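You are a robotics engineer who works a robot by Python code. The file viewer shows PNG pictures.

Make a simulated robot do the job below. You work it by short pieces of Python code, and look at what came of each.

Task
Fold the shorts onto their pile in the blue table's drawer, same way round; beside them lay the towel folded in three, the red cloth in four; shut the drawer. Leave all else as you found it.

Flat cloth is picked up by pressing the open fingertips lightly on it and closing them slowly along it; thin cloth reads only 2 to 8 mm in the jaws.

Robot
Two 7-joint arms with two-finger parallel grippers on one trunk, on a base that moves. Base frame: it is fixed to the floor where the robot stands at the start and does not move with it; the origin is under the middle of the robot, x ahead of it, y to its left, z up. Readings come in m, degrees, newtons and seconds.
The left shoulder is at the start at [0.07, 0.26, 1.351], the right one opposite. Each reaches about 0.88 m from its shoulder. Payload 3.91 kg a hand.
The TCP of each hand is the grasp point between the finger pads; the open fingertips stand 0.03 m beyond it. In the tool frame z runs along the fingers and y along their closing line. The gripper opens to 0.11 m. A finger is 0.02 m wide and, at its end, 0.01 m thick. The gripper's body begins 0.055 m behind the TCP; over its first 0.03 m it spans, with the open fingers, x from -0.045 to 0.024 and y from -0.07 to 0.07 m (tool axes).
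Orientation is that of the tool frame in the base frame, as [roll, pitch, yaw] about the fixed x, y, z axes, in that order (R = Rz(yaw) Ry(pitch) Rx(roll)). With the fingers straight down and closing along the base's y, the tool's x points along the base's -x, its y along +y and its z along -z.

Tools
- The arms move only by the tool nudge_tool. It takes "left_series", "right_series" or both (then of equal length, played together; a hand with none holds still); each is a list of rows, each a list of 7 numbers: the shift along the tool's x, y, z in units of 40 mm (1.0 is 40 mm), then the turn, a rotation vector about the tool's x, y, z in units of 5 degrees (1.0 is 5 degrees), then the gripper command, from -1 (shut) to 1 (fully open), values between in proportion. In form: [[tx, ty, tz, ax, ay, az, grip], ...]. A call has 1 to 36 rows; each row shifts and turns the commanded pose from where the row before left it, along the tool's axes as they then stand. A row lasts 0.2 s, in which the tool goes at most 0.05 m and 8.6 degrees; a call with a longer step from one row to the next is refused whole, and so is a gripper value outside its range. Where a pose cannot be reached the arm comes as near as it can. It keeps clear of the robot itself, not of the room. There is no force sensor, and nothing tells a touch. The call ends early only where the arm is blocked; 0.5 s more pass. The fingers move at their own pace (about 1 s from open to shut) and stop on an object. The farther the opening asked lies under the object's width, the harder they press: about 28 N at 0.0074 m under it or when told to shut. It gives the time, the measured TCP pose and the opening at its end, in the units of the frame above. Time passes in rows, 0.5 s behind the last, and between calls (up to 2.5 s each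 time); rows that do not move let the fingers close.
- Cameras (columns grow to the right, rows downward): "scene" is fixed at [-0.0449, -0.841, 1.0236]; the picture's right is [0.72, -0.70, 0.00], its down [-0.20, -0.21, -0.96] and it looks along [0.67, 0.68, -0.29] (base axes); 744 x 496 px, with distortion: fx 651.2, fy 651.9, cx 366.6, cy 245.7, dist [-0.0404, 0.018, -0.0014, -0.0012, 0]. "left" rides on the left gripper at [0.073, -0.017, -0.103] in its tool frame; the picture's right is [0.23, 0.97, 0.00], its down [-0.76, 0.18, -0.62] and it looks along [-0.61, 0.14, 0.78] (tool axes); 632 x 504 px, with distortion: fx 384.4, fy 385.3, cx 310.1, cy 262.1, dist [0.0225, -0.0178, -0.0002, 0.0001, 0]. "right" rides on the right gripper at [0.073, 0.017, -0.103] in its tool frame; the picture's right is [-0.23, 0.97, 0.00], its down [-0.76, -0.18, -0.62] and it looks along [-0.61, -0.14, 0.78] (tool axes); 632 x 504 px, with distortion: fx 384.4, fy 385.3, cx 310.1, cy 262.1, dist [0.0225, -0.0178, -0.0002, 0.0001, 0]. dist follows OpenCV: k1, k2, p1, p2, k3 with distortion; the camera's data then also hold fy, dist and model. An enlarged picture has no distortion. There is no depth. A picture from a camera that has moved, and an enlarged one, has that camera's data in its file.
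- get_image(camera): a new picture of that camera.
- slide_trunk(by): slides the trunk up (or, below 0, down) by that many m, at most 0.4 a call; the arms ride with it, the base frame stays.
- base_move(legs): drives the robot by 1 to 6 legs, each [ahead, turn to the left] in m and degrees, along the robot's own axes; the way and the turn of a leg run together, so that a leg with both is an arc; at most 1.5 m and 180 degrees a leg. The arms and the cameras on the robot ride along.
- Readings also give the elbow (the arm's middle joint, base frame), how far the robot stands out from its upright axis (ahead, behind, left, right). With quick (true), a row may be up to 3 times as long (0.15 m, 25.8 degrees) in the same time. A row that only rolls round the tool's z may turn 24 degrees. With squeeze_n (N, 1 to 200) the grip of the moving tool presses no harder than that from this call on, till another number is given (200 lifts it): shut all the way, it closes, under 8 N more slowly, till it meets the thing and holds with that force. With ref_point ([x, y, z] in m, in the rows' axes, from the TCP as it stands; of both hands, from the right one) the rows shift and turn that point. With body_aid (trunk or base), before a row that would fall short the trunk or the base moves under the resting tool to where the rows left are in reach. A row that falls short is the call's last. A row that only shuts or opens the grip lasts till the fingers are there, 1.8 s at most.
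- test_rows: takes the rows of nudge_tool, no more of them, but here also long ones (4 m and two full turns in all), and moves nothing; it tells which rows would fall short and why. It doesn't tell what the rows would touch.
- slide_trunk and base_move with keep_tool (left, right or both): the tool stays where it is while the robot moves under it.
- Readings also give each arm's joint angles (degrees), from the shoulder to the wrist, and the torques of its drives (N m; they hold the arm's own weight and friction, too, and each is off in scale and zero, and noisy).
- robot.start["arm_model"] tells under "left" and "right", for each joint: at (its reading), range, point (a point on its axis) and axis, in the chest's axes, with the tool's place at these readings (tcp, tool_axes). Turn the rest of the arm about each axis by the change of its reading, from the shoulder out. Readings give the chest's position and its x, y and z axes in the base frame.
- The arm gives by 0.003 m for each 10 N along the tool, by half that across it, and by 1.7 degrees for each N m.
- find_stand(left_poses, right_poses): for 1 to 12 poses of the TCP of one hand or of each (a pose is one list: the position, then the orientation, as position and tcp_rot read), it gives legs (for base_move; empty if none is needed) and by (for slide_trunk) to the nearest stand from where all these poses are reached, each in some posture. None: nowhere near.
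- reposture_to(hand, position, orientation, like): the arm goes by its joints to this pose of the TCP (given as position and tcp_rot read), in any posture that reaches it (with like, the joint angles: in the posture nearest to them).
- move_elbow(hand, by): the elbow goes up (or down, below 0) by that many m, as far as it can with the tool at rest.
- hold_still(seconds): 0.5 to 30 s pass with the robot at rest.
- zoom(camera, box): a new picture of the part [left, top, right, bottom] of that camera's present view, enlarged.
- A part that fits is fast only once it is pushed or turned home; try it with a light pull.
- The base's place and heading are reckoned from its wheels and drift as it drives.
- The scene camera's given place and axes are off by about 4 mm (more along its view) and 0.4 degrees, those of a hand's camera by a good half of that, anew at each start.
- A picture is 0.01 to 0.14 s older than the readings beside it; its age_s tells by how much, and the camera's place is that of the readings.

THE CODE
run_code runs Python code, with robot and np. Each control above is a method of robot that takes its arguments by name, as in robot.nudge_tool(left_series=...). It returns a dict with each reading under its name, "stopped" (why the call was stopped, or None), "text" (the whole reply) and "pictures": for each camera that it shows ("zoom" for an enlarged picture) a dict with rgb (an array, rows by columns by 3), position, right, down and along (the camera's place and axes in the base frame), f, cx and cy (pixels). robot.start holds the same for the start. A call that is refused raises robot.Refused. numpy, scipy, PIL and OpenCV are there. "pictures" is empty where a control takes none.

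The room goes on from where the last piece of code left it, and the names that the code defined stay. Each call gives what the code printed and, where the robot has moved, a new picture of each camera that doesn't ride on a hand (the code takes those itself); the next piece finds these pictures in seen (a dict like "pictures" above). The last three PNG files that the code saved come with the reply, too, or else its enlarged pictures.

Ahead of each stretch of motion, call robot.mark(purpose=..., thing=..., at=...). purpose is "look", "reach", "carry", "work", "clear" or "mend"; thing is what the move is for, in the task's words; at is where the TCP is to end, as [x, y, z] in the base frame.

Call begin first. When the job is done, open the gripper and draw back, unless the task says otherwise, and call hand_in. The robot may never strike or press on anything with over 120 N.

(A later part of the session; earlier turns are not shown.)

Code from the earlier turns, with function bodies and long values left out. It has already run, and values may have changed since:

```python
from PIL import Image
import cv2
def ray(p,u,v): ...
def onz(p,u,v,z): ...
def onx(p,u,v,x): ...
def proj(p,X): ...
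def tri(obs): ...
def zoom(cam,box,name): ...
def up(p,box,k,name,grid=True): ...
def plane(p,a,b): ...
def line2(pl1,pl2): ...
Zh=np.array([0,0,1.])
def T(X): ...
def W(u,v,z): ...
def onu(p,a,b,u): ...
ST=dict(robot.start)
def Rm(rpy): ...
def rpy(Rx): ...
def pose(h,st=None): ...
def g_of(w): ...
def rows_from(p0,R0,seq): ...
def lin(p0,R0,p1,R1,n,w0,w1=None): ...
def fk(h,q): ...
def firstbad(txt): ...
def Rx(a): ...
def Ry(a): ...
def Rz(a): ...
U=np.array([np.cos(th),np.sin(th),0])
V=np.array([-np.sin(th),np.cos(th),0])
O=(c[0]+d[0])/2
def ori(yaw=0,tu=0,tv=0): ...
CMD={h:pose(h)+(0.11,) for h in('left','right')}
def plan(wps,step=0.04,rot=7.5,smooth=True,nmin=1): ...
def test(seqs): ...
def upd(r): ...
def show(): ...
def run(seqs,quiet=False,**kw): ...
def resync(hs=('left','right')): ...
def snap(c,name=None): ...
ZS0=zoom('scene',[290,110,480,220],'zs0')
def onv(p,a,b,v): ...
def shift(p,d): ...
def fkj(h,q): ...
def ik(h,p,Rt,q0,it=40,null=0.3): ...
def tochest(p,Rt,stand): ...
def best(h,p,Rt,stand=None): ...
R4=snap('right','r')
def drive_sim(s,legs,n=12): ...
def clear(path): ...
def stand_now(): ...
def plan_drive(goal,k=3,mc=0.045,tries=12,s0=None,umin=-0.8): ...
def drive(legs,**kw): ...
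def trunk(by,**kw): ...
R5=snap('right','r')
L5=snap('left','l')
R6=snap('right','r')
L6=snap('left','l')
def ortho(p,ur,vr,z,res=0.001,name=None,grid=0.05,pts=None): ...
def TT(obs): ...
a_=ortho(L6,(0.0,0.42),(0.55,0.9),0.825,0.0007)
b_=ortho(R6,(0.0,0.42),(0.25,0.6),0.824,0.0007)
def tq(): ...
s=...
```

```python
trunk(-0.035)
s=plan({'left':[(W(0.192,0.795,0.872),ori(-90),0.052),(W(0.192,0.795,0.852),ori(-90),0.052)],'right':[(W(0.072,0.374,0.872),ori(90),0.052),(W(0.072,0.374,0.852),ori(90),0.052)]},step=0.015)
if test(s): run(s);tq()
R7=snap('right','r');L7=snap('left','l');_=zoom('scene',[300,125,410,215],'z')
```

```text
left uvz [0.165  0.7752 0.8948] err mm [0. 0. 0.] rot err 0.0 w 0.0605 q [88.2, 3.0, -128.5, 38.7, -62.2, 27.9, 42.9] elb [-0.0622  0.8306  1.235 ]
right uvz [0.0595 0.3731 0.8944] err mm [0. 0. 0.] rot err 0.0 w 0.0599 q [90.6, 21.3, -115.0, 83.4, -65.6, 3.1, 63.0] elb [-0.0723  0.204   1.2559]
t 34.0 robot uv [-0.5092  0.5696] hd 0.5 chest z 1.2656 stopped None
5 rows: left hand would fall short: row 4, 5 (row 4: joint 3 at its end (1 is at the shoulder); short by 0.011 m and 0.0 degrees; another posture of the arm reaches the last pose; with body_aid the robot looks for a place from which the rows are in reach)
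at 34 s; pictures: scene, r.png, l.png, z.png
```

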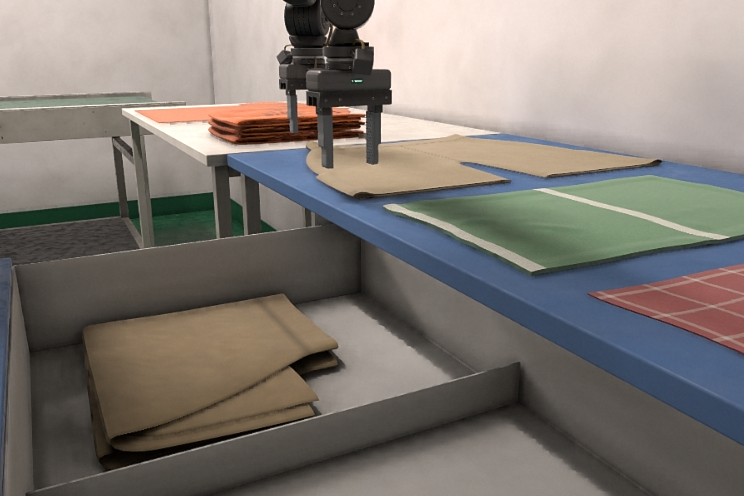

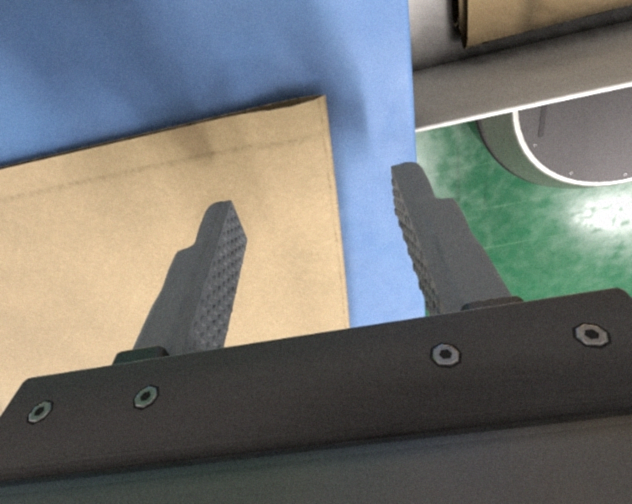

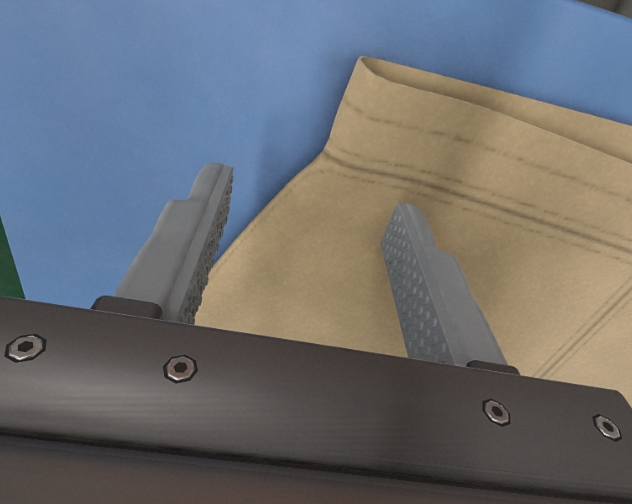

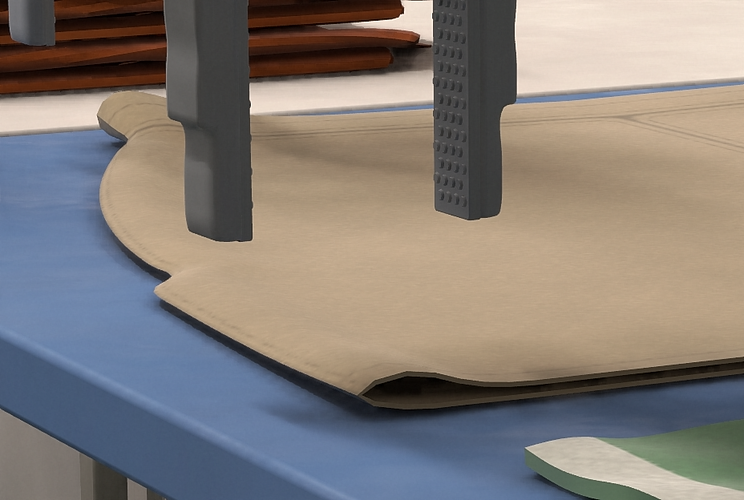

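```python
def tip(u,v,z,Rr,w):
    """pose with the midpoint of the fingertips at u,v,z"""
    return (W(u,v,z)-0.03*Rr[:,2],Rr,w)
for t in [4,6,8,10]:
    print(t,end=' ');test(plan({'left':[tip(0.192,0.795,0.842,ori(-90,t),0.052),tip(0.192,0.795,0.817,ori(-90,t),0.052)]},step=0.015))
print(ik('left',*tochest(W(0.192,0.795,0.85),ori(-90),(-0.5092,0.5696,0.5,1.2656)),ST['left_joint angles']))
```

```text
4 5 rows: every row is in reach
6 5 rows: every row is in reach
8 5 rows: every row is in reach
10 5 rows: every row is in reach
(array([  81.0569,   -2.7444, -147.    ,   22.0524,  -48.2948,   45.9831,
         48.1376]), 0.02051675314963537, 0.0)
at 34 s; pictures: scene
```

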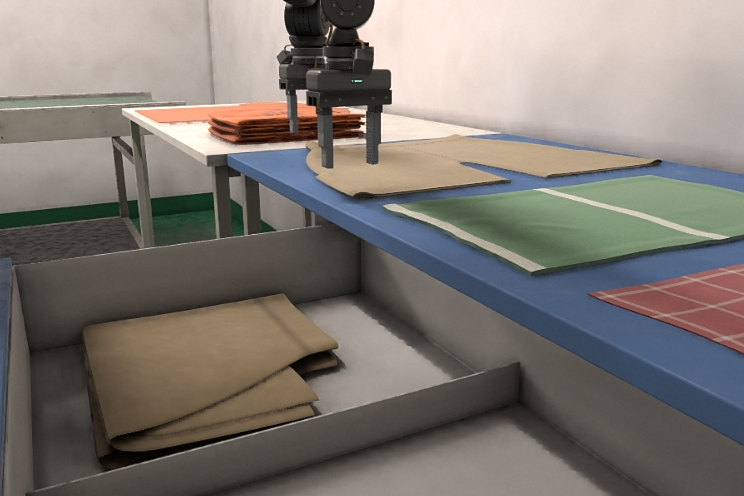

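```python
RL=ori(-90,5);RR_=ori(90,3)
s=plan({'left':[tip(0.192,0.795,0.842,RL,0.052),tip(0.192,0.795,0.823,RL,0.052)],'right':[tip(0.072,0.374,0.842,RR_,0.052),tip(0.072,0.374,0.822,RR_,0.052)]},step=0.015)
tq()
if test(s): run(s);tq()
R7=snap('right','r');L7=snap('left','l');_=zoom('scene',[300,125,410,215],'z')
```

```text
tqL [25.18, 0.22, 2.87, -3.44, 0.04, -0.09, 0.01] tqR [22.26, -0.3, 5.69, -1.4, 0.11, -0.04, -0.04]
4 rows: every row is in reach
left uvz [0.1895 0.7951 0.8532] err mm [0.1 0.1 0.3] rot err 0.1 w 0.0515 q [82.3, 1.5, -132.2, 28.7, -54.6, 28.2, 40.7] elb [-0.068   0.8225  1.194 ]
right uvz [0.0704 0.3737 0.8518] err mm [-0.  -0.3 -0.2] rot err 0.3 w 0.0518 q [85.8, 20.4, -115.9, 78.9, -60.9, -1.1, 60.4] elb [-0.0721  0.2102  1.226 ]
t 35.6 robot uv [-0.5092  0.5696] hd 0.5 chest z 1.2655 stopped None
tqL [25.37, 0.02, 1.61, -4.23, 0.12, -0.03, -0.03] tqR [22.47, -0.18, 5.6, -1.13, 0.02, -0.03, -0.03]
at 36 s; pictures: scene, r.png, l.png, z.png
```

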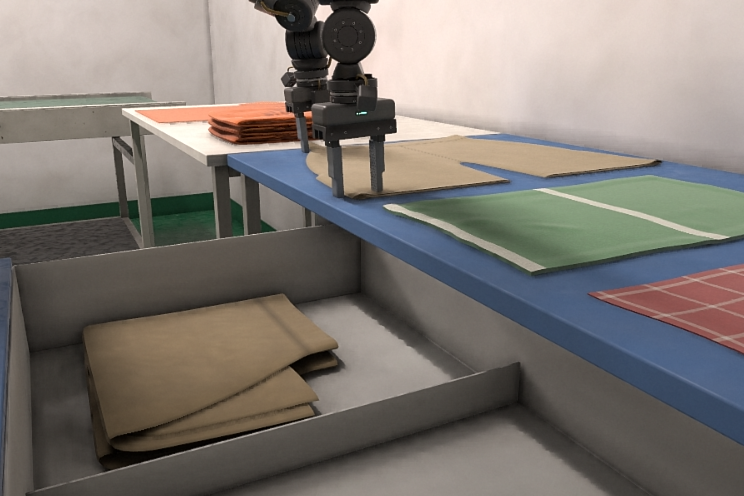

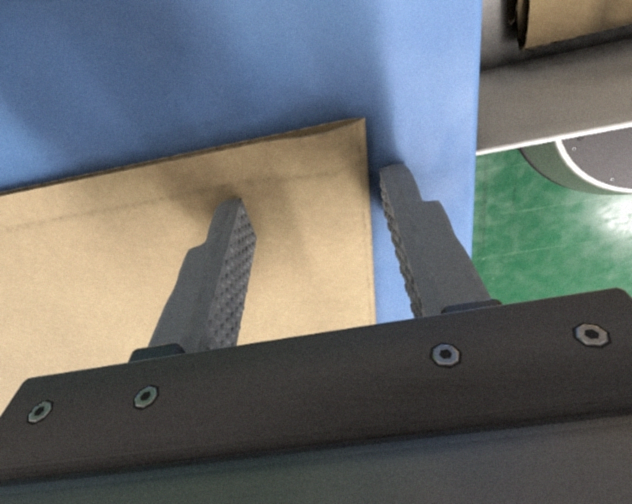

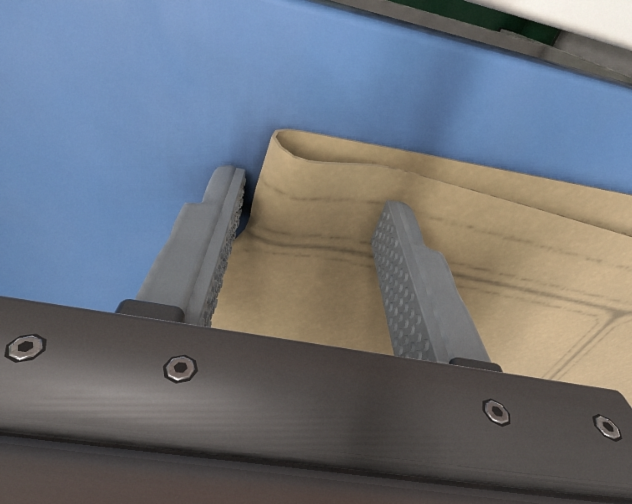

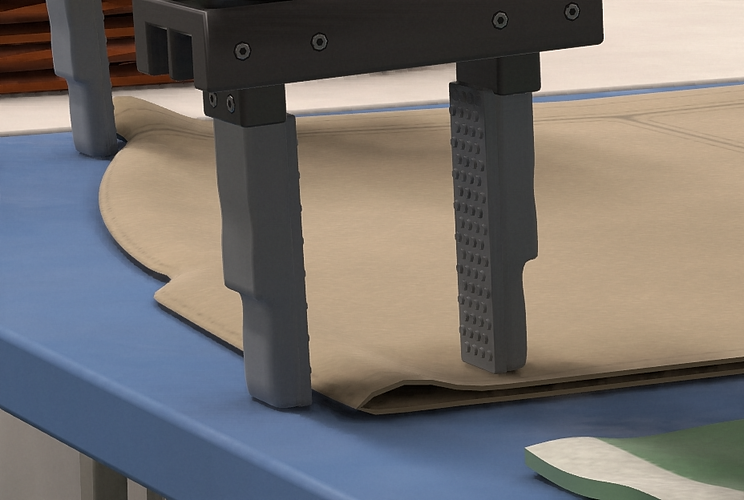

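```python
s=plan({'left':[tip(0.192,0.795,0.819,RL,0.052)],'right':[tip(0.072,0.374,0.818,RR_,0.052)]},step=0.015)
run(s);tq()
_=zoom('scene',[300,125,410,215],'z')
```

```text
left uvz [0.1891 0.7951 0.8532] err mm [-0.2  0.1  4.3] rot err 0.22 w 0.0512 q [81.9, 1.1, -132.9, 27.7, -54.3, 29.0, 40.7] elb [-0.0684  0.8203  1.192 ]
right uvz [0.0707 0.3738 0.8517] err mm [ 0.3 -0.2  3.7] rot err 0.3 w 0.0515 q [85.7, 20.2, -115.8, 78.3, -60.8, -1.0, 60.1] elb [-0.0724  0.2112  1.225 ]
t 36.1 robot uv [-0.5092  0.5696] hd 0.5 chest z 1.2659 stopped None
tqL [21.65, -0.26, 1.74, -2.57, -0.17, 0.21, -0.05] tqR [18.58, -0.1, 3.76, -0.49, 0.07, 0.26, 0.01]
at 36 s; pictures: scene, z.png
```

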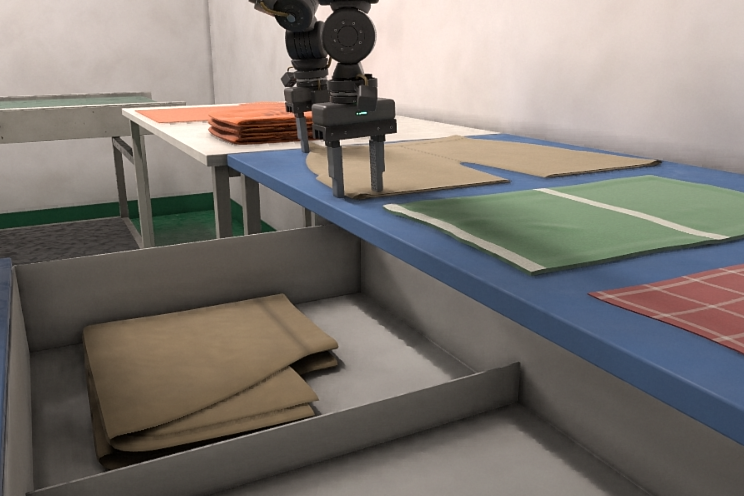

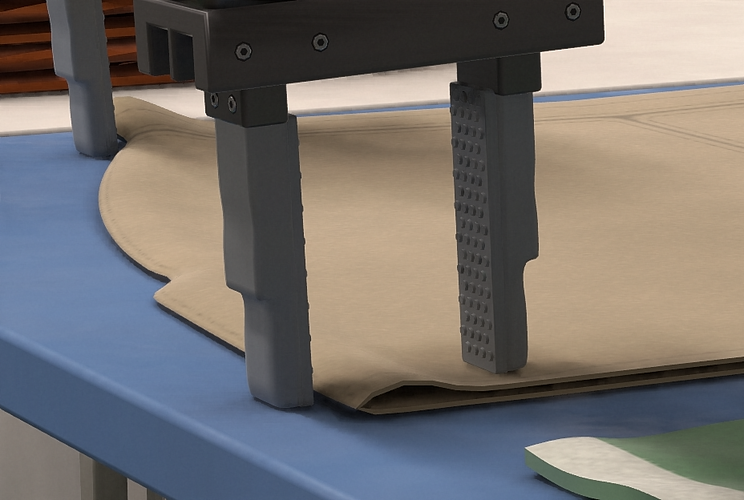

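```python
def closeseq(hs,n=8,wend=0.0,shift_=None):
    out={}
    for h in hs:
        p,Rr,w=CMD[h];d=np.zeros(3) if shift_ is None else shift_[h]
        out[h]=[(p+d*(i+1)/n,Rr,w+(wend-w)*(i+1)/n) for i in range(n)]+[(p+d,Rr,wend)]
    return out
run(closeseq(['left','right']));tq()
R8=snap('right','r');L8=snap('left','l');_=zoom('scene',[300,125,410,215],'z')
```

```text
left uvz [0.1902 0.794  0.8525] err mm [ 0.8 -1.   3.6] rot err 0.74 w 0.0087 q [81.9, 1.3, -131.8, 28.1, -54.4, 27.5, 40.4] elb [-0.0687  0.8212  1.192 ]
right uvz [0.0712 0.3744 0.8525] err mm [0.8 0.4 4.5] rot err 0.71 w 0.0115 q [85.7, 20.4, -115.6, 78.9, -60.6, -1.8, 60.5] elb [-0.0728  0.209   1.225 ]
t 40.3 robot uv [-0.5092  0.5696] hd 0.5 chest z 1.2656 stopped None
tqL [20.89, 0.86, 1.41, -2.63, -0.44, 0.02, 0.01] tqR [17.22, 0.45, 3.24, -0.73, -0.07, 0.2, -0.03]
at 40 s; pictures: scene, r.png, l.png, z.png
```

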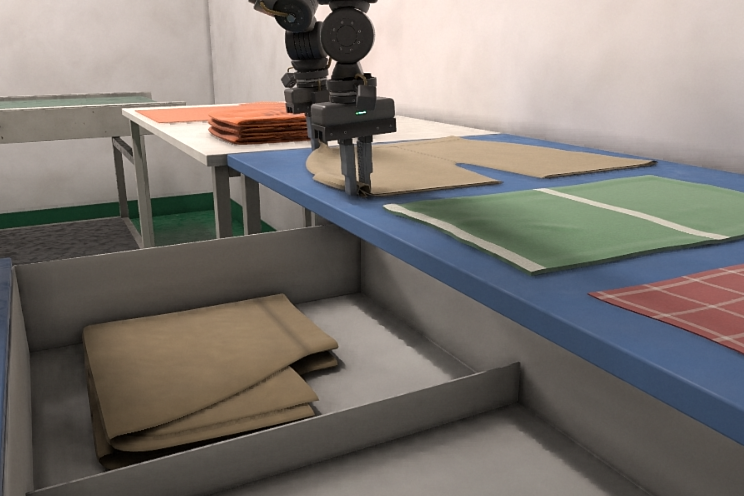

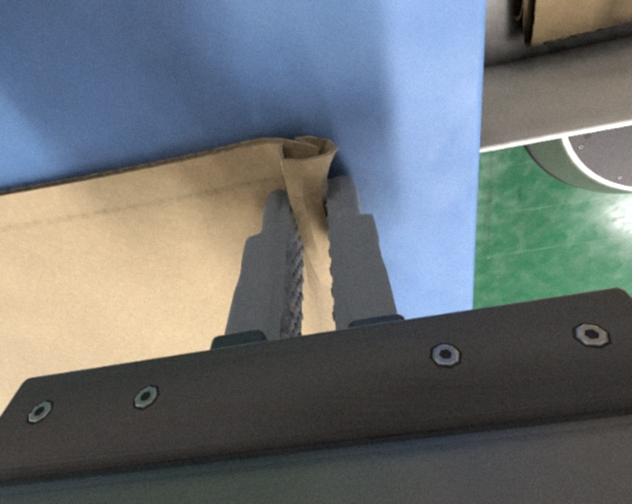

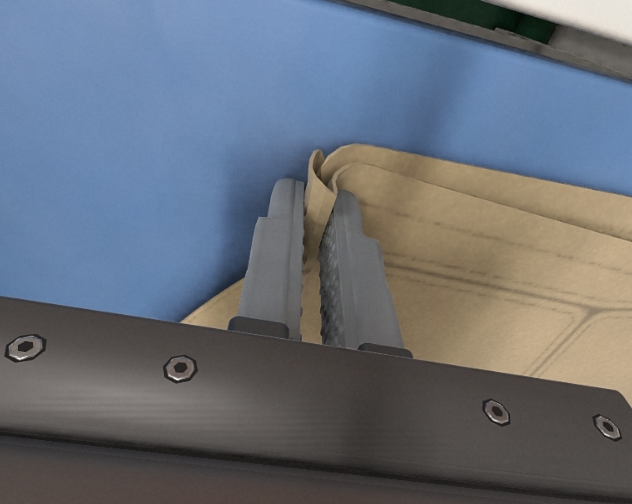

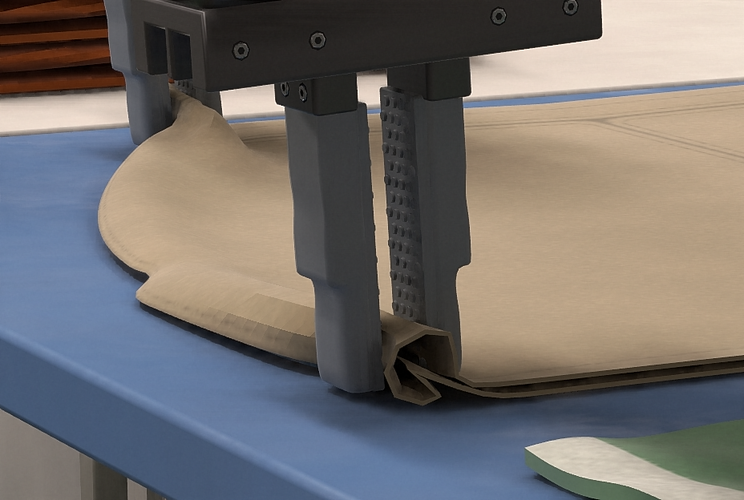

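```python
robot.mark(purpose='work',thing='shorts',at=[float(x) for x in W(-0.18,0.374,0.91)])
s=plan({'left':[(W(0.175,0.795,0.88),RL,0),(W(0.10,0.795,0.90),RL,0),(W(-0.065,0.795,0.905),ori(-90,0),0)],
        'right':[(W(0.055,0.374,0.88),RR_,0),(W(-0.02,0.374,0.90),RR_,0),(W(-0.185,0.374,0.905),ori(90,0),0)]},step=0.022)
if test(s): run(s)
R9=snap('right','r');L9=snap('left','l');Z9=zoom('scene',[190,100,600,260],'z')
```

```text
13 rows: every row is in reach
left uvz [-0.0651  0.7952  0.9043] err mm [-0.1  0.2 -0.7] rot err 0.17 w 0.0084 q [90.8, 31.3, -113.5, 114.7, -68.6, -8.8, 81.0] elb [-0.1039  1.0072  1.26  ]
right uvz [-0.1841  0.3745  0.9053] err mm [0.9 0.5 0.3] rot err 0.37 w 0.0098 q [89.7, 25.2, -118.4, 138.9, -70.3, -21.0, 110.8] elb [-0.0812  0.1791  1.251 ]
t 43.5 robot uv [-0.5092  0.5696] hd 0.5 chest z 1.2674 stopped None
at 44 s; pictures: scene, r.png, l.png, z.png
```

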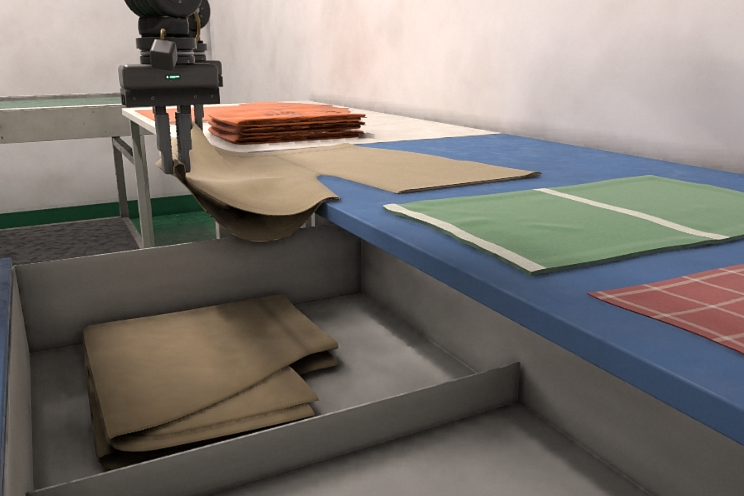

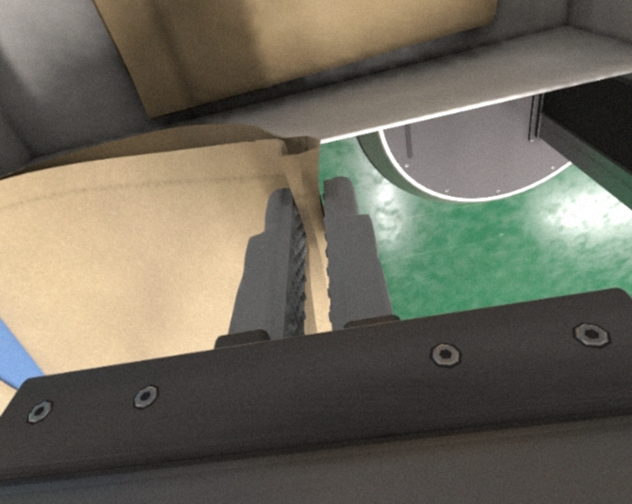

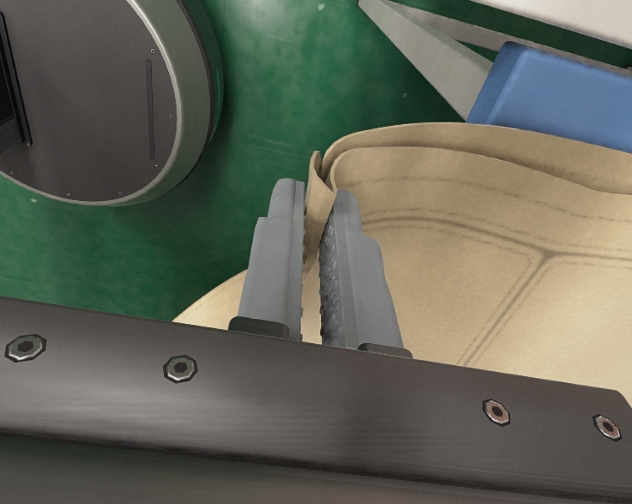

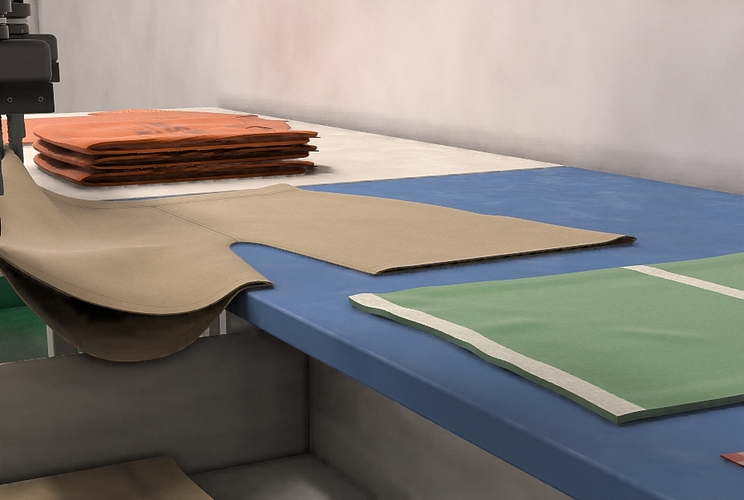

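```python
for n,(p,q,z) in dict(crotch=(Z9,(231,243),.826),waistFar=(Z9,(290,184),.836),hemInNear=(Z9,(272,285),.824),hemInFar=(Z9,(376,273),.824),hemFar=(Z9,(636,239),.825),fly=(Z9,(155,207),.828),flyL=(L9,(546,257),.828)).items():
    print(n,T(onz(p,*q,z)))
print(TT([(Z9,155,207),(L9,546,257)]))
```

```text
crotch [0.0589 0.497  0.826 ]
waistFar [0.2376 0.7482 0.836 ]
hemInNear [0.0246 0.3349 0.824 ]
hemInFar [0.1167 0.3365 0.824 ]
hemFar [0.3986 0.3521 0.825 ]
fly [0.0619 0.7087 0.828 ]
flyL [0.0846 0.7645 0.828 ]
(array([0.084 , 0.7634, 0.822 ]), array([4.5, 4.5]))
at 44 s; pictures: none, as the robot has not moved
```

```python
robot.mark(purpose='work',thing='shorts',at=[float(x) for x in W(0.355,0.374,0.865)])
s=plan({'left':[(W(-0.06,0.795,0.925),ori(-90,0),0),(W(-0.058,0.795,0.945),ori(-90,0),0)],
        'right':[(W(-0.12,0.374,0.975),ori(90,0),0),(W(-0.05,0.374,1.02),ori(90,0),0)]},step=0.03)
if test(s):
    run(s); Za=zoom('scene',[150,60,600,260],'za')
    print(clear(drive_sim(stand_now(),[(0.26,0)])))
```

```text
6 rows: every row is in reach
left uvz [-0.0578  0.7953  0.9437] err mm [ 0.2  0.3 -1.3] rot err 0.17 w 0.0084 q [95.5, 31.9, -111.3, 116.6, -71.6, -3.8, 82.6] elb [-0.106   1.0107  1.287 ]
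right uvz [-0.0489  0.3739  1.0205] err mm [ 1.1 -0.1  0.5] rot err 0.37 w 0.0098 q [109.3, 28.7, -114.8, 119.3, -68.5, 7.7, 89.2] elb [-0.104   0.1583  1.368 ]
t 46.0 robot uv [-0.5092  0.5696] hd 0.5 chest z 1.2658 stopped None
0.04551127831307564
at 46 s; pictures: scene, za.png
```

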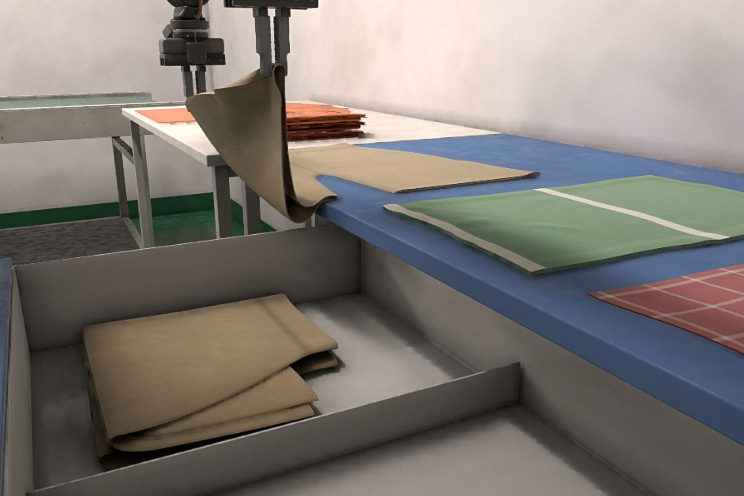

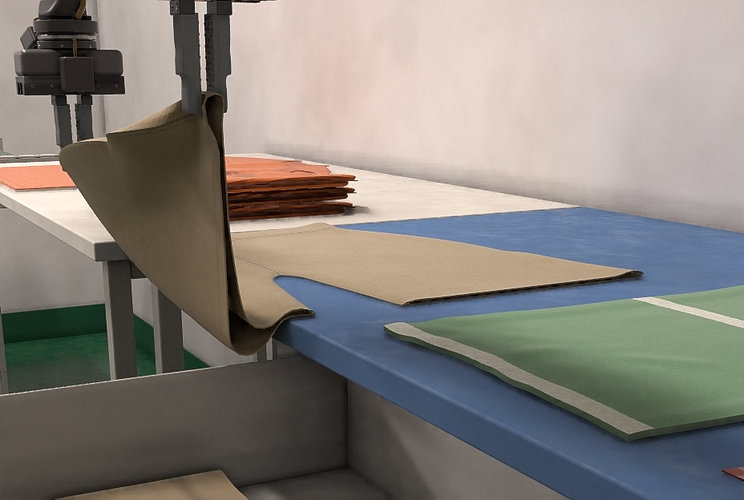

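```python
drive([[0.26,0]])
Ra=snap('right','r');La=snap('left','l');Za=zoom('scene',[230,60,600,230],'za')
```

```text
left uvz [0.2058 0.7987 0.9454] err mm [0. 0. 0.] rot err 0.0 w 0.0084 q [95.6, 31.9, -111.2, 116.7, -71.6, -3.8, 82.7] elb [0.16   1.0144 1.287 ]
right uvz [0.2128 0.378  1.0212] err mm [0. 0. 0.] rot err 0.0 w 0.0098 q [109.2, 28.6, -114.8, 119.5, -68.4, 7.6, 89.4] elb [0.1598 0.1624 1.367 ]
t 49.1 robot uv [-0.2467  0.5743] hd 0.6 chest z 1.2659 stopped None
at 50 s; pictures: scene, r.png, l.png, za.png
```

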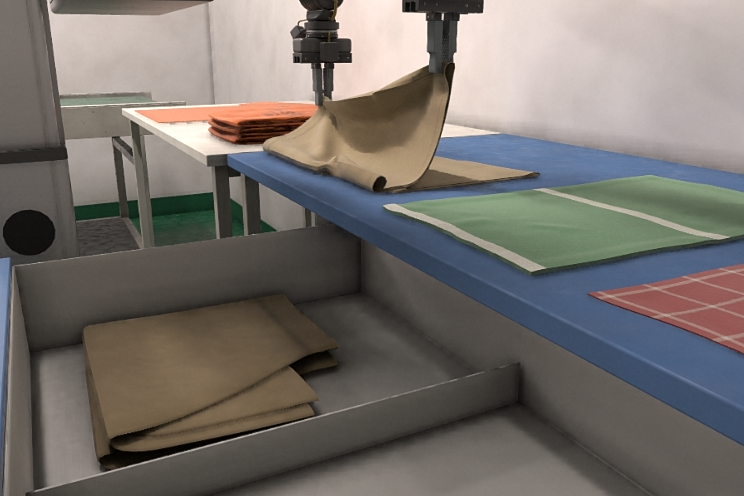

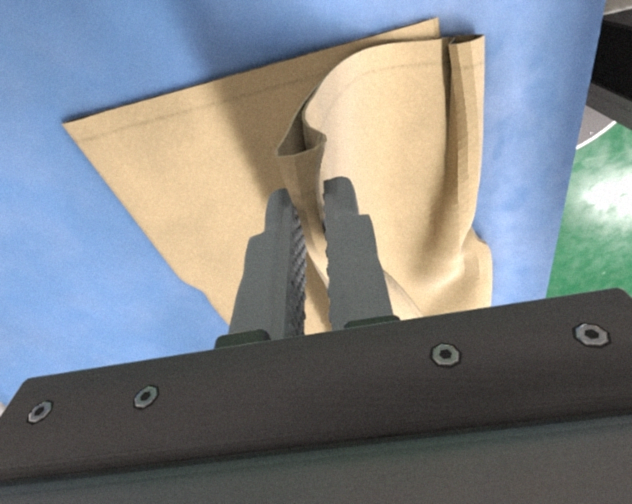

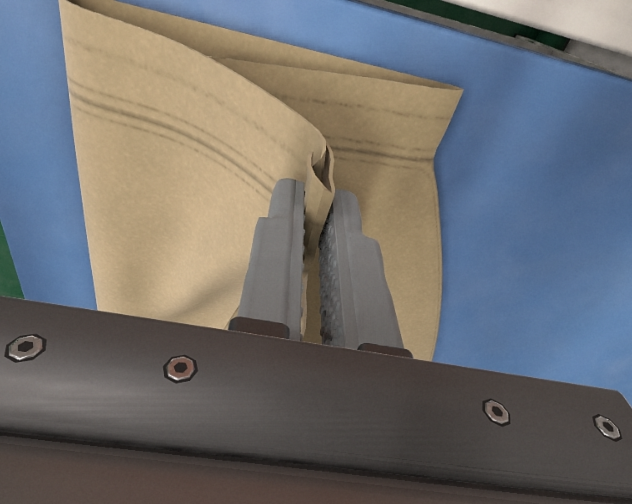

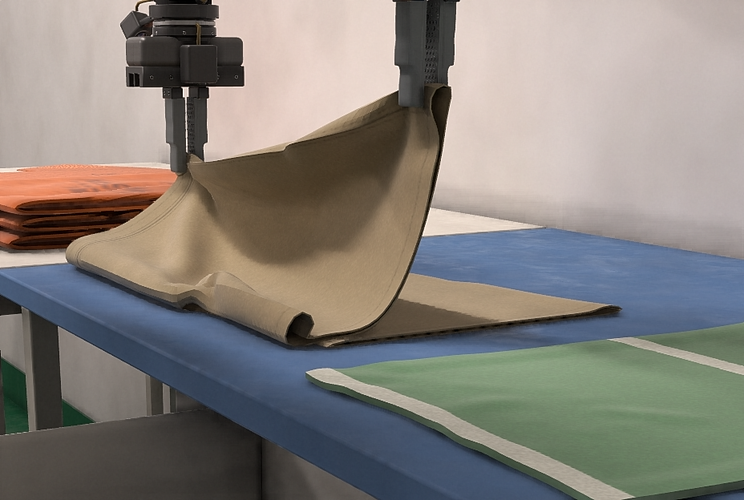

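```python
_=zoom('scene',[330,150,440,205],'z1');_=zoom('right',[380,0,540,130],'z2')
a_=ortho(La,(0.0,0.45),(0.55,0.9),0.826,0.0008);b_=ortho(Ra,(0.0,0.45),(0.27,0.62),0.825,0.0008)
Image.fromarray(np.hstack([a_,b_])).save('o.png')
print('hemFar',T(onz(Ra,63,124,.824)),'hemInFar',T(onz(Ra,438,17,.824)),'waistFar',T(onz(La,463,90,.83)),'fold',T(onz(La,61,2,.83)))
```

```text
hemFar [0.4048 0.3606 0.824 ] hemInFar [0.1223 0.357  0.824 ] waistFar [0.2824 0.8353 0.83  ] fold [0.0802 0.8291 0.83  ]
at 50 s; pictures: z1.png, z2.png, o.png
```

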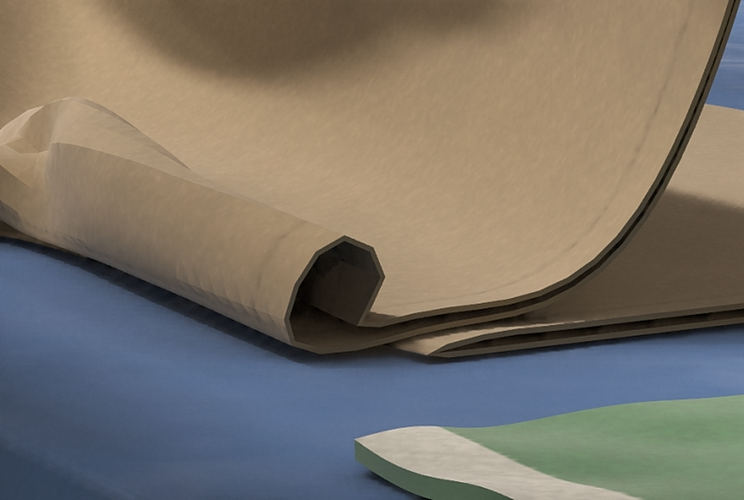

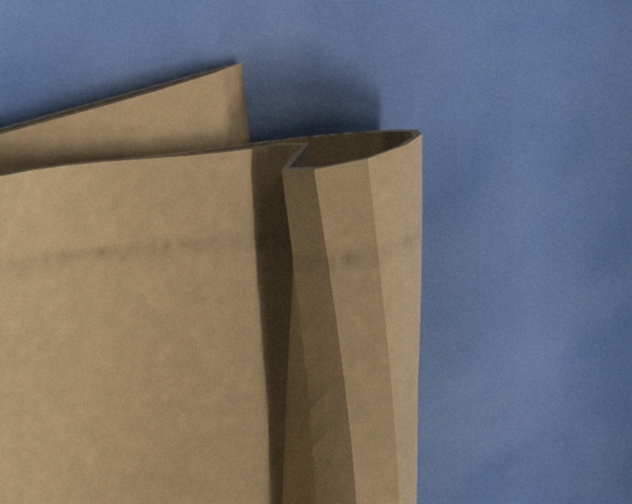

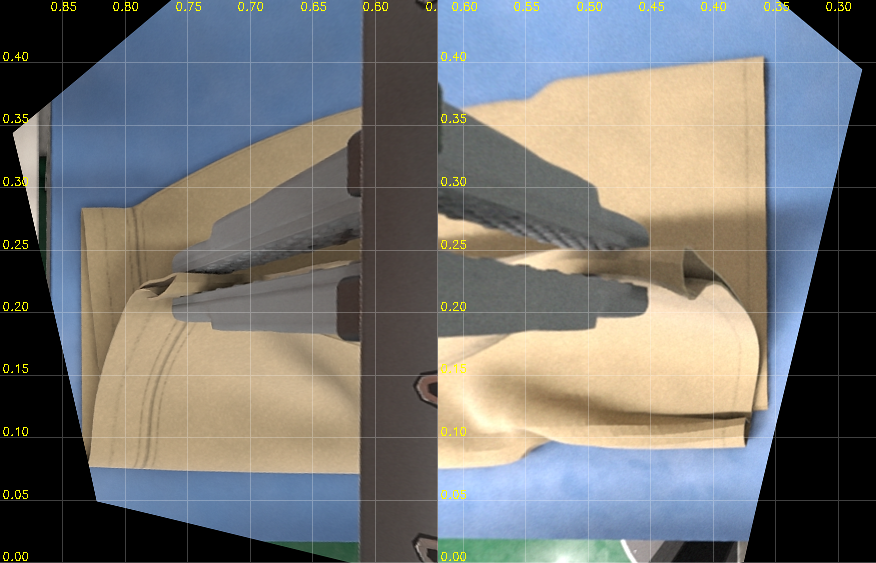

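```python
for t in [25,20,15,10]:
    s=plan({'left':[tip(0.228,0.803,0.89,ori(-90,-t*0.6),0),tip(0.243,0.806,0.843,ori(-90,-t),0)],
            'right':[tip(0.31,0.383,0.935,ori(90,-t*0.5),0),tip(0.365,0.387,0.843,ori(90,-t),0)]},step=0.025)
    print(t,end=' ')
    if test(s): break
run(s)
Rb=snap('right','r');Lb=snap('left','l');Zb=zoom('scene',[230,90,600,230],'za')
```

```text
25 10 rows: right hand would fall short: row 9, 10 (row 9: joint 3 at its end (1 is at the shoulder); short by 0.016 m and 2.0 degrees; another posture of the arm reaches the last pose; with body_aid the robot looks for a place from which the rows are in reach)
20 10 rows: right hand would fall short: row 10 (row 10: joint 3 at its end (1 is at the shoulder); short by 0.018 m and 1.0 degrees; another posture of the arm reaches the last pose; with body_aid the robot looks for a place from which the rows are in reach)
15 10 rows: every row is in reach
left uvz [0.2529 0.8068 0.8713] err mm [ 2.1  0.8 -0.7] rot err 0.35 w 0.0084 q [89.0, 23.2, -119.2, 85.8, -67.1, 14.5, 62.0] elb [0.1822 0.9637 1.246 ]
right uvz [0.3749 0.3875 0.871 ] err mm [ 2.2  0.5 -1. ] rot err 0.3 w 0.0095 q [85.7, -2.1, -141.2, 35.2, -64.6, 47.6, 44.0] elb [0.2028 0.353  1.215 ]
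t 53.1 robot uv [-0.2468  0.5743] hd 0.6 chest z 1.2669 stopped None
at 54 s; pictures: scene, r.png, l.png, za.png
```

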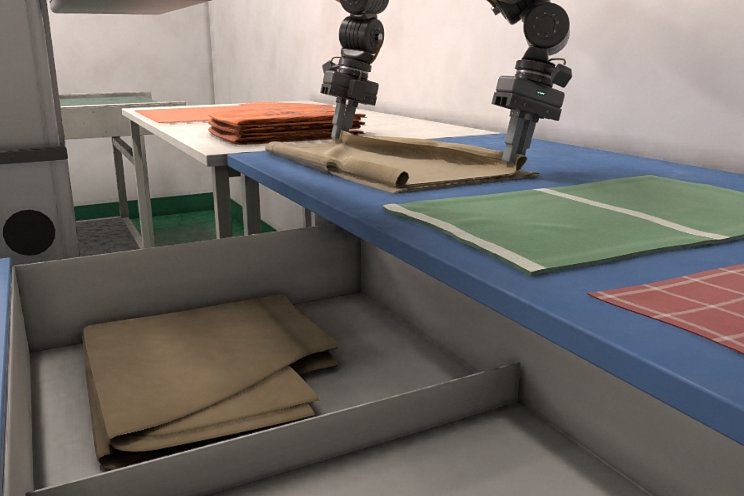

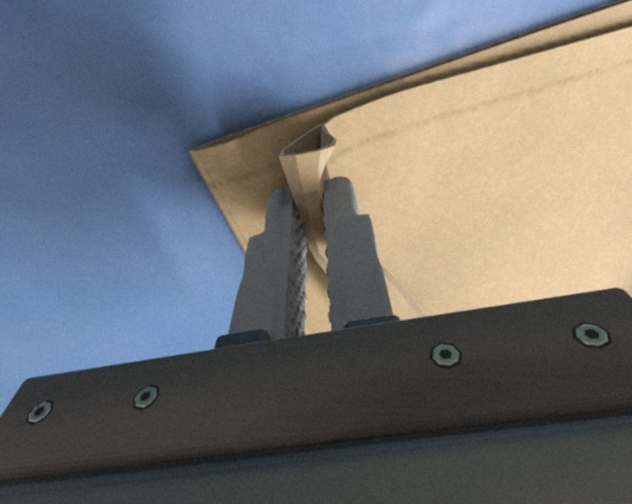

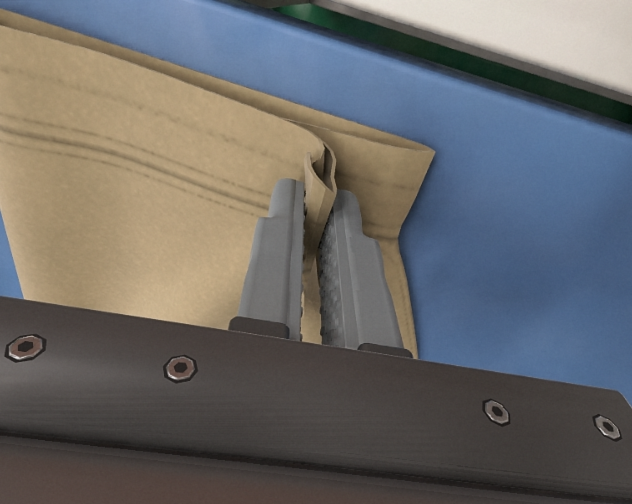

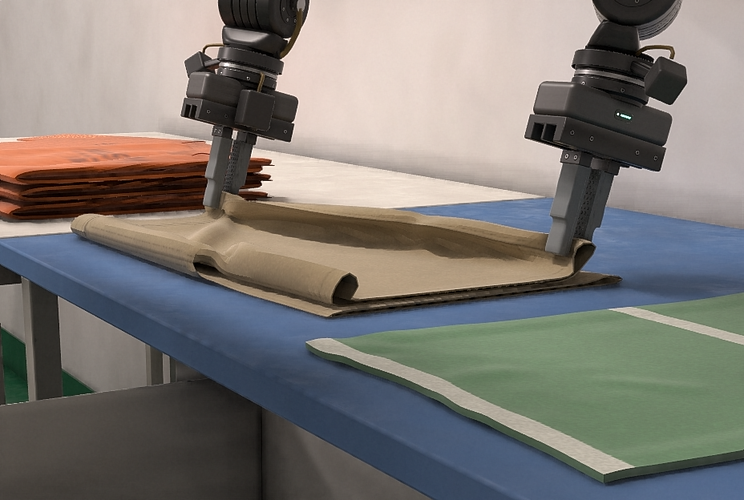

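```python
_=zoom('scene',[440,125,560,200],'z1');_=zoom('scene',[310,115,450,200],'z2')
a_=ortho(Lb,(0.1,0.45),(0.65,0.9),0.83,0.0006);b_=ortho(Rb,(0.1,0.45),(0.27,0.52),0.828,0.0006)
Image.fromarray(np.hstack([a_,b_])).save('o.png')
print('hemFar',T(onz(Rb,190,151,.824)),'waistFar',T(onz(Lb,435,151,.83)), TT([(La,463,90),(Lb,435,151)]),TT([(Ra,63,124),(Rb,190,151)]))
```

```text
hemFar [0.4046 0.3607 0.824 ] waistFar [0.2835 0.8362 0.83  ] (array([0.2842, 0.8347, 0.8256]), array([0.1, 0.1])) (array([0.4046, 0.3605, 0.8244]), array([0., 0.]))
at 54 s; pictures: z1.png, z2.png, o.png
```

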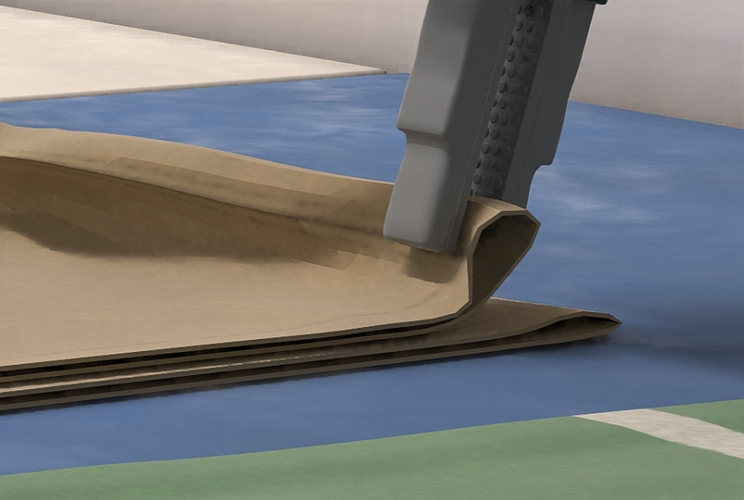

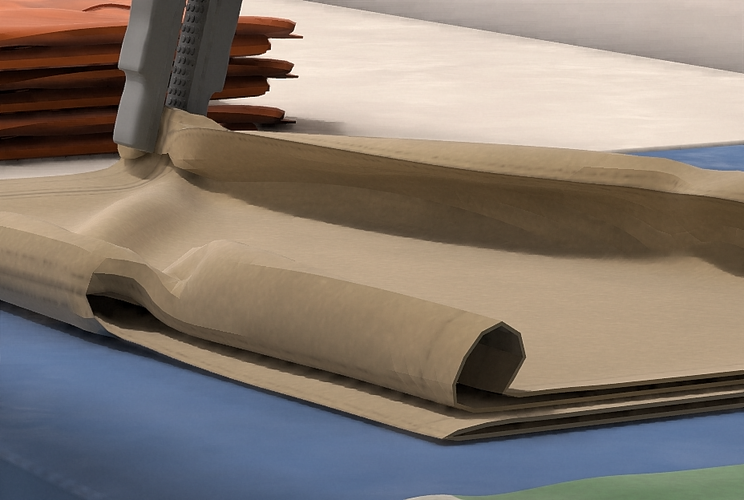

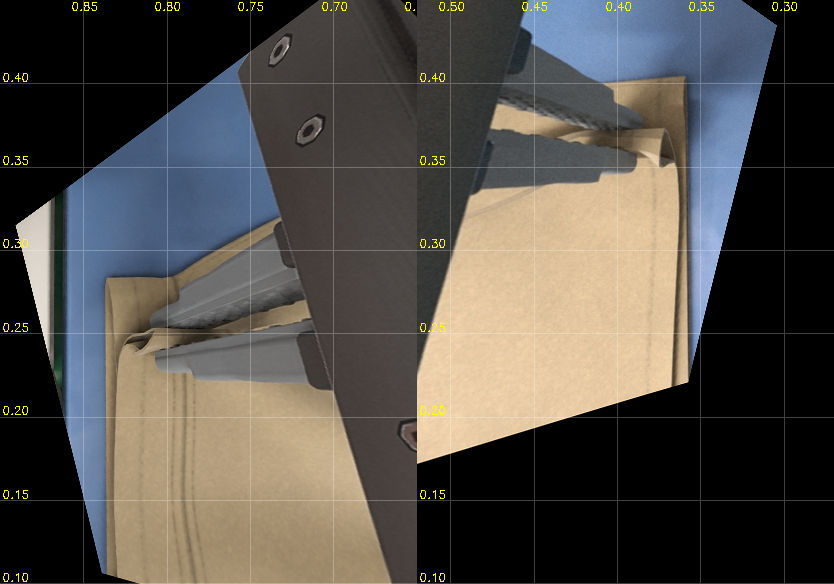

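```python
robot.mark(purpose='clear',thing='shorts',at=[float(x) for x in W(0.42,0.387,0.93)])
s1=plan({'left':[tip(0.251,0.808,0.845,ori(-90,-10),0.028)],'right':[tip(0.373,0.386,0.845,ori(90,-10),0.028)]},nmin=3)
keep=dict(CMD)
for h in s1: CMD[h]=s1[h][-1]
s2=plan({'left':[tip(0.295,0.808,0.842,ori(-90,4),0.028),tip(0.325,0.808,0.87,ori(-90,8),0.03),tip(0.31,0.80,0.93,ori(-90,8),0.04)],
         'right':[tip(0.417,0.386,0.842,ori(90,6),0.028),tip(0.445,0.386,0.87,ori(90,14),0.03),tip(0.42,0.39,0.93,ori(90,12),0.04)]},step=0.016)
CMD.update(keep)
s={h:s1[h]+s2[h] for h in s1}
if test(s): run(s)
Rc=snap('right','r');Lc=snap('left','l');Zc=zoom('scene',[250,110,570,220],'za')
```

```text
12 rows: every row is in reach
left uvz [0.3075 0.7999 0.9594] err mm [ 1.7 -0.1 -0.3] rot err 0.14 w 0.0406 q [99.0, 28.2, -114.8, 100.4, -65.8, -3.5, 70.9] elb [0.1675 0.9937 1.308 ]
right uvz [0.4154 0.3902 0.959 ] err mm [ 1.6  0.2 -0.3] rot err 0.1 w 0.0398 q [97.6, 16.3, -118.3, 73.2, -60.5, 3.9, 59.4] elb [0.1976 0.2392 1.301 ]
t 57.7 robot uv [-0.2468  0.5743] hd 0.6 chest z 1.2661 stopped None
at 58 s; pictures: scene, r.png, l.png, za.png
```

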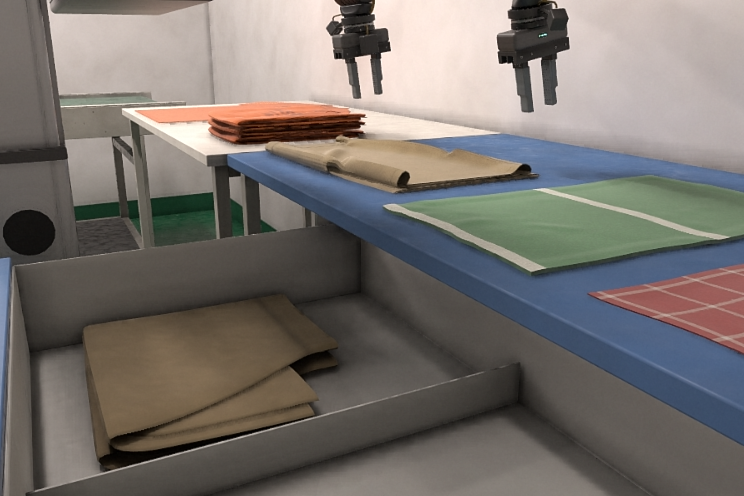

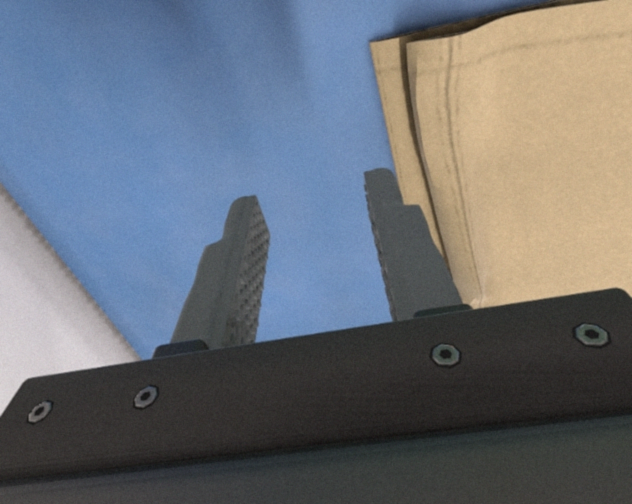

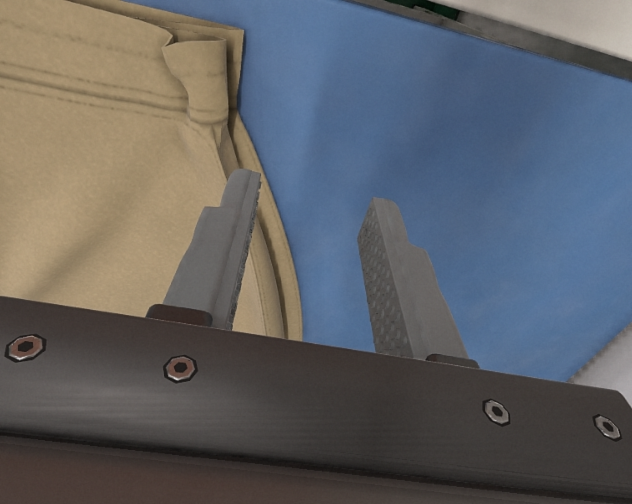

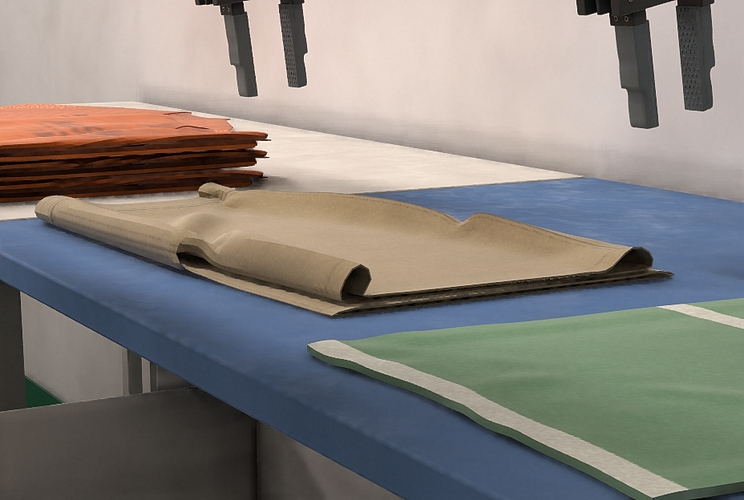

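```python
st=tuple(stand_now())+(1.266,)
for yaw in [0,-20,-180]:
    print('L',yaw,best('left',W(0.13,0.583,0.86),ori(yaw),st),ik('left',*tochest(W(0.13,0.583,0.86),ori(yaw),st),ST['left_joint angles']))
print('R',best('right',W(0.325,0.583,0.86),ori(180),st))
def spin(y0,y1,t=0): return ori((y0+y1)/2,t)
for yl in [0,-10,-180]:
    s=plan({'left':[(W(0.2,0.70,0.95),ori((-90+yl)/2),0.06),(W(0.128,0.583,0.93),ori(yl),0.09),(W(0.128,0.583,0.85),ori(yl),0.09)],
        'right':[(W(0.39,0.48,0.95),ori(135),0.06),(W(0.325,0.583,0.93),ori(180),0.09),(W(0.325,0.583,0.85),ori(180),0.09)]})
    test(s)
a_=ortho(Lc,(0.05,0.45),(0.55,0.9),0.832,0.0008);b_=ortho(Rc,(0.05,0.45),(0.3,0.65),0.83,0.0008)
Image.fromarray(np.hstack([a_,b_])).save('o.png')
```

```text
L 0 (array([ 67.589 ,   4.6205, -91.3022,  95.8864, -84.    , -17.4297,
       172.    ]), 0.04190684233633644, 0.0) (array([ 67.589 ,   4.6205, -91.3022,  95.8864, -84.    , -17.4297,
       172.    ]), 0.04190684233633653, 0.0)
L -20 (array([ 73.7468,   0.0505, -99.616 , 102.5246, -84.    , -17.7268,
       172.    ]), 0.0016284333708811757, 0.0) (array([ 73.7468,   0.0505, -99.616 , 102.5246, -84.    , -17.7268,
       172.    ]), 0.0016284333708812713, 0.0)
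L -180 (array([  85.1297,   -3.717 , -115.2227,  105.0793,  -67.0314,  -10.9975,
         17.0358]), 3.1369734409237025e-16, 16.96863984496123) (array([  85.1252,   -3.7149, -115.2165,  105.0784,  -67.0385,  -11.    ,
         17.0338]), 1.9421510284863071e-16, 16.961480879611088)
R (array([  82.2407,   -9.0692, -111.2152,   52.3238,  -69.4306,    5.8285,
        -25.5156]), 3.221934594297828e-16, 13.930829878857741)
15 rows: left hand would fall short: row 10, 11, 12, 13 (row 10: joint 5, 7 at its end (1 is at the shoulder); short by 0.011 m and 3.0 degrees; another posture of the arm reaches the last pose; with body_aid the robot looks for a place from which the rows are in reach)
15 rows: left hand would fall short: row 11, 12, 13 (row 11: joint 5, 7 at its end (1 is at the shoulder); short by 0.015 m and 4.0 degrees; another posture of the arm reaches the last pose; with body_aid the robot looks for a place from which the rows are in reach)
15 rows: every row is in reach
at 58 s; pictures: scene, o.png
```

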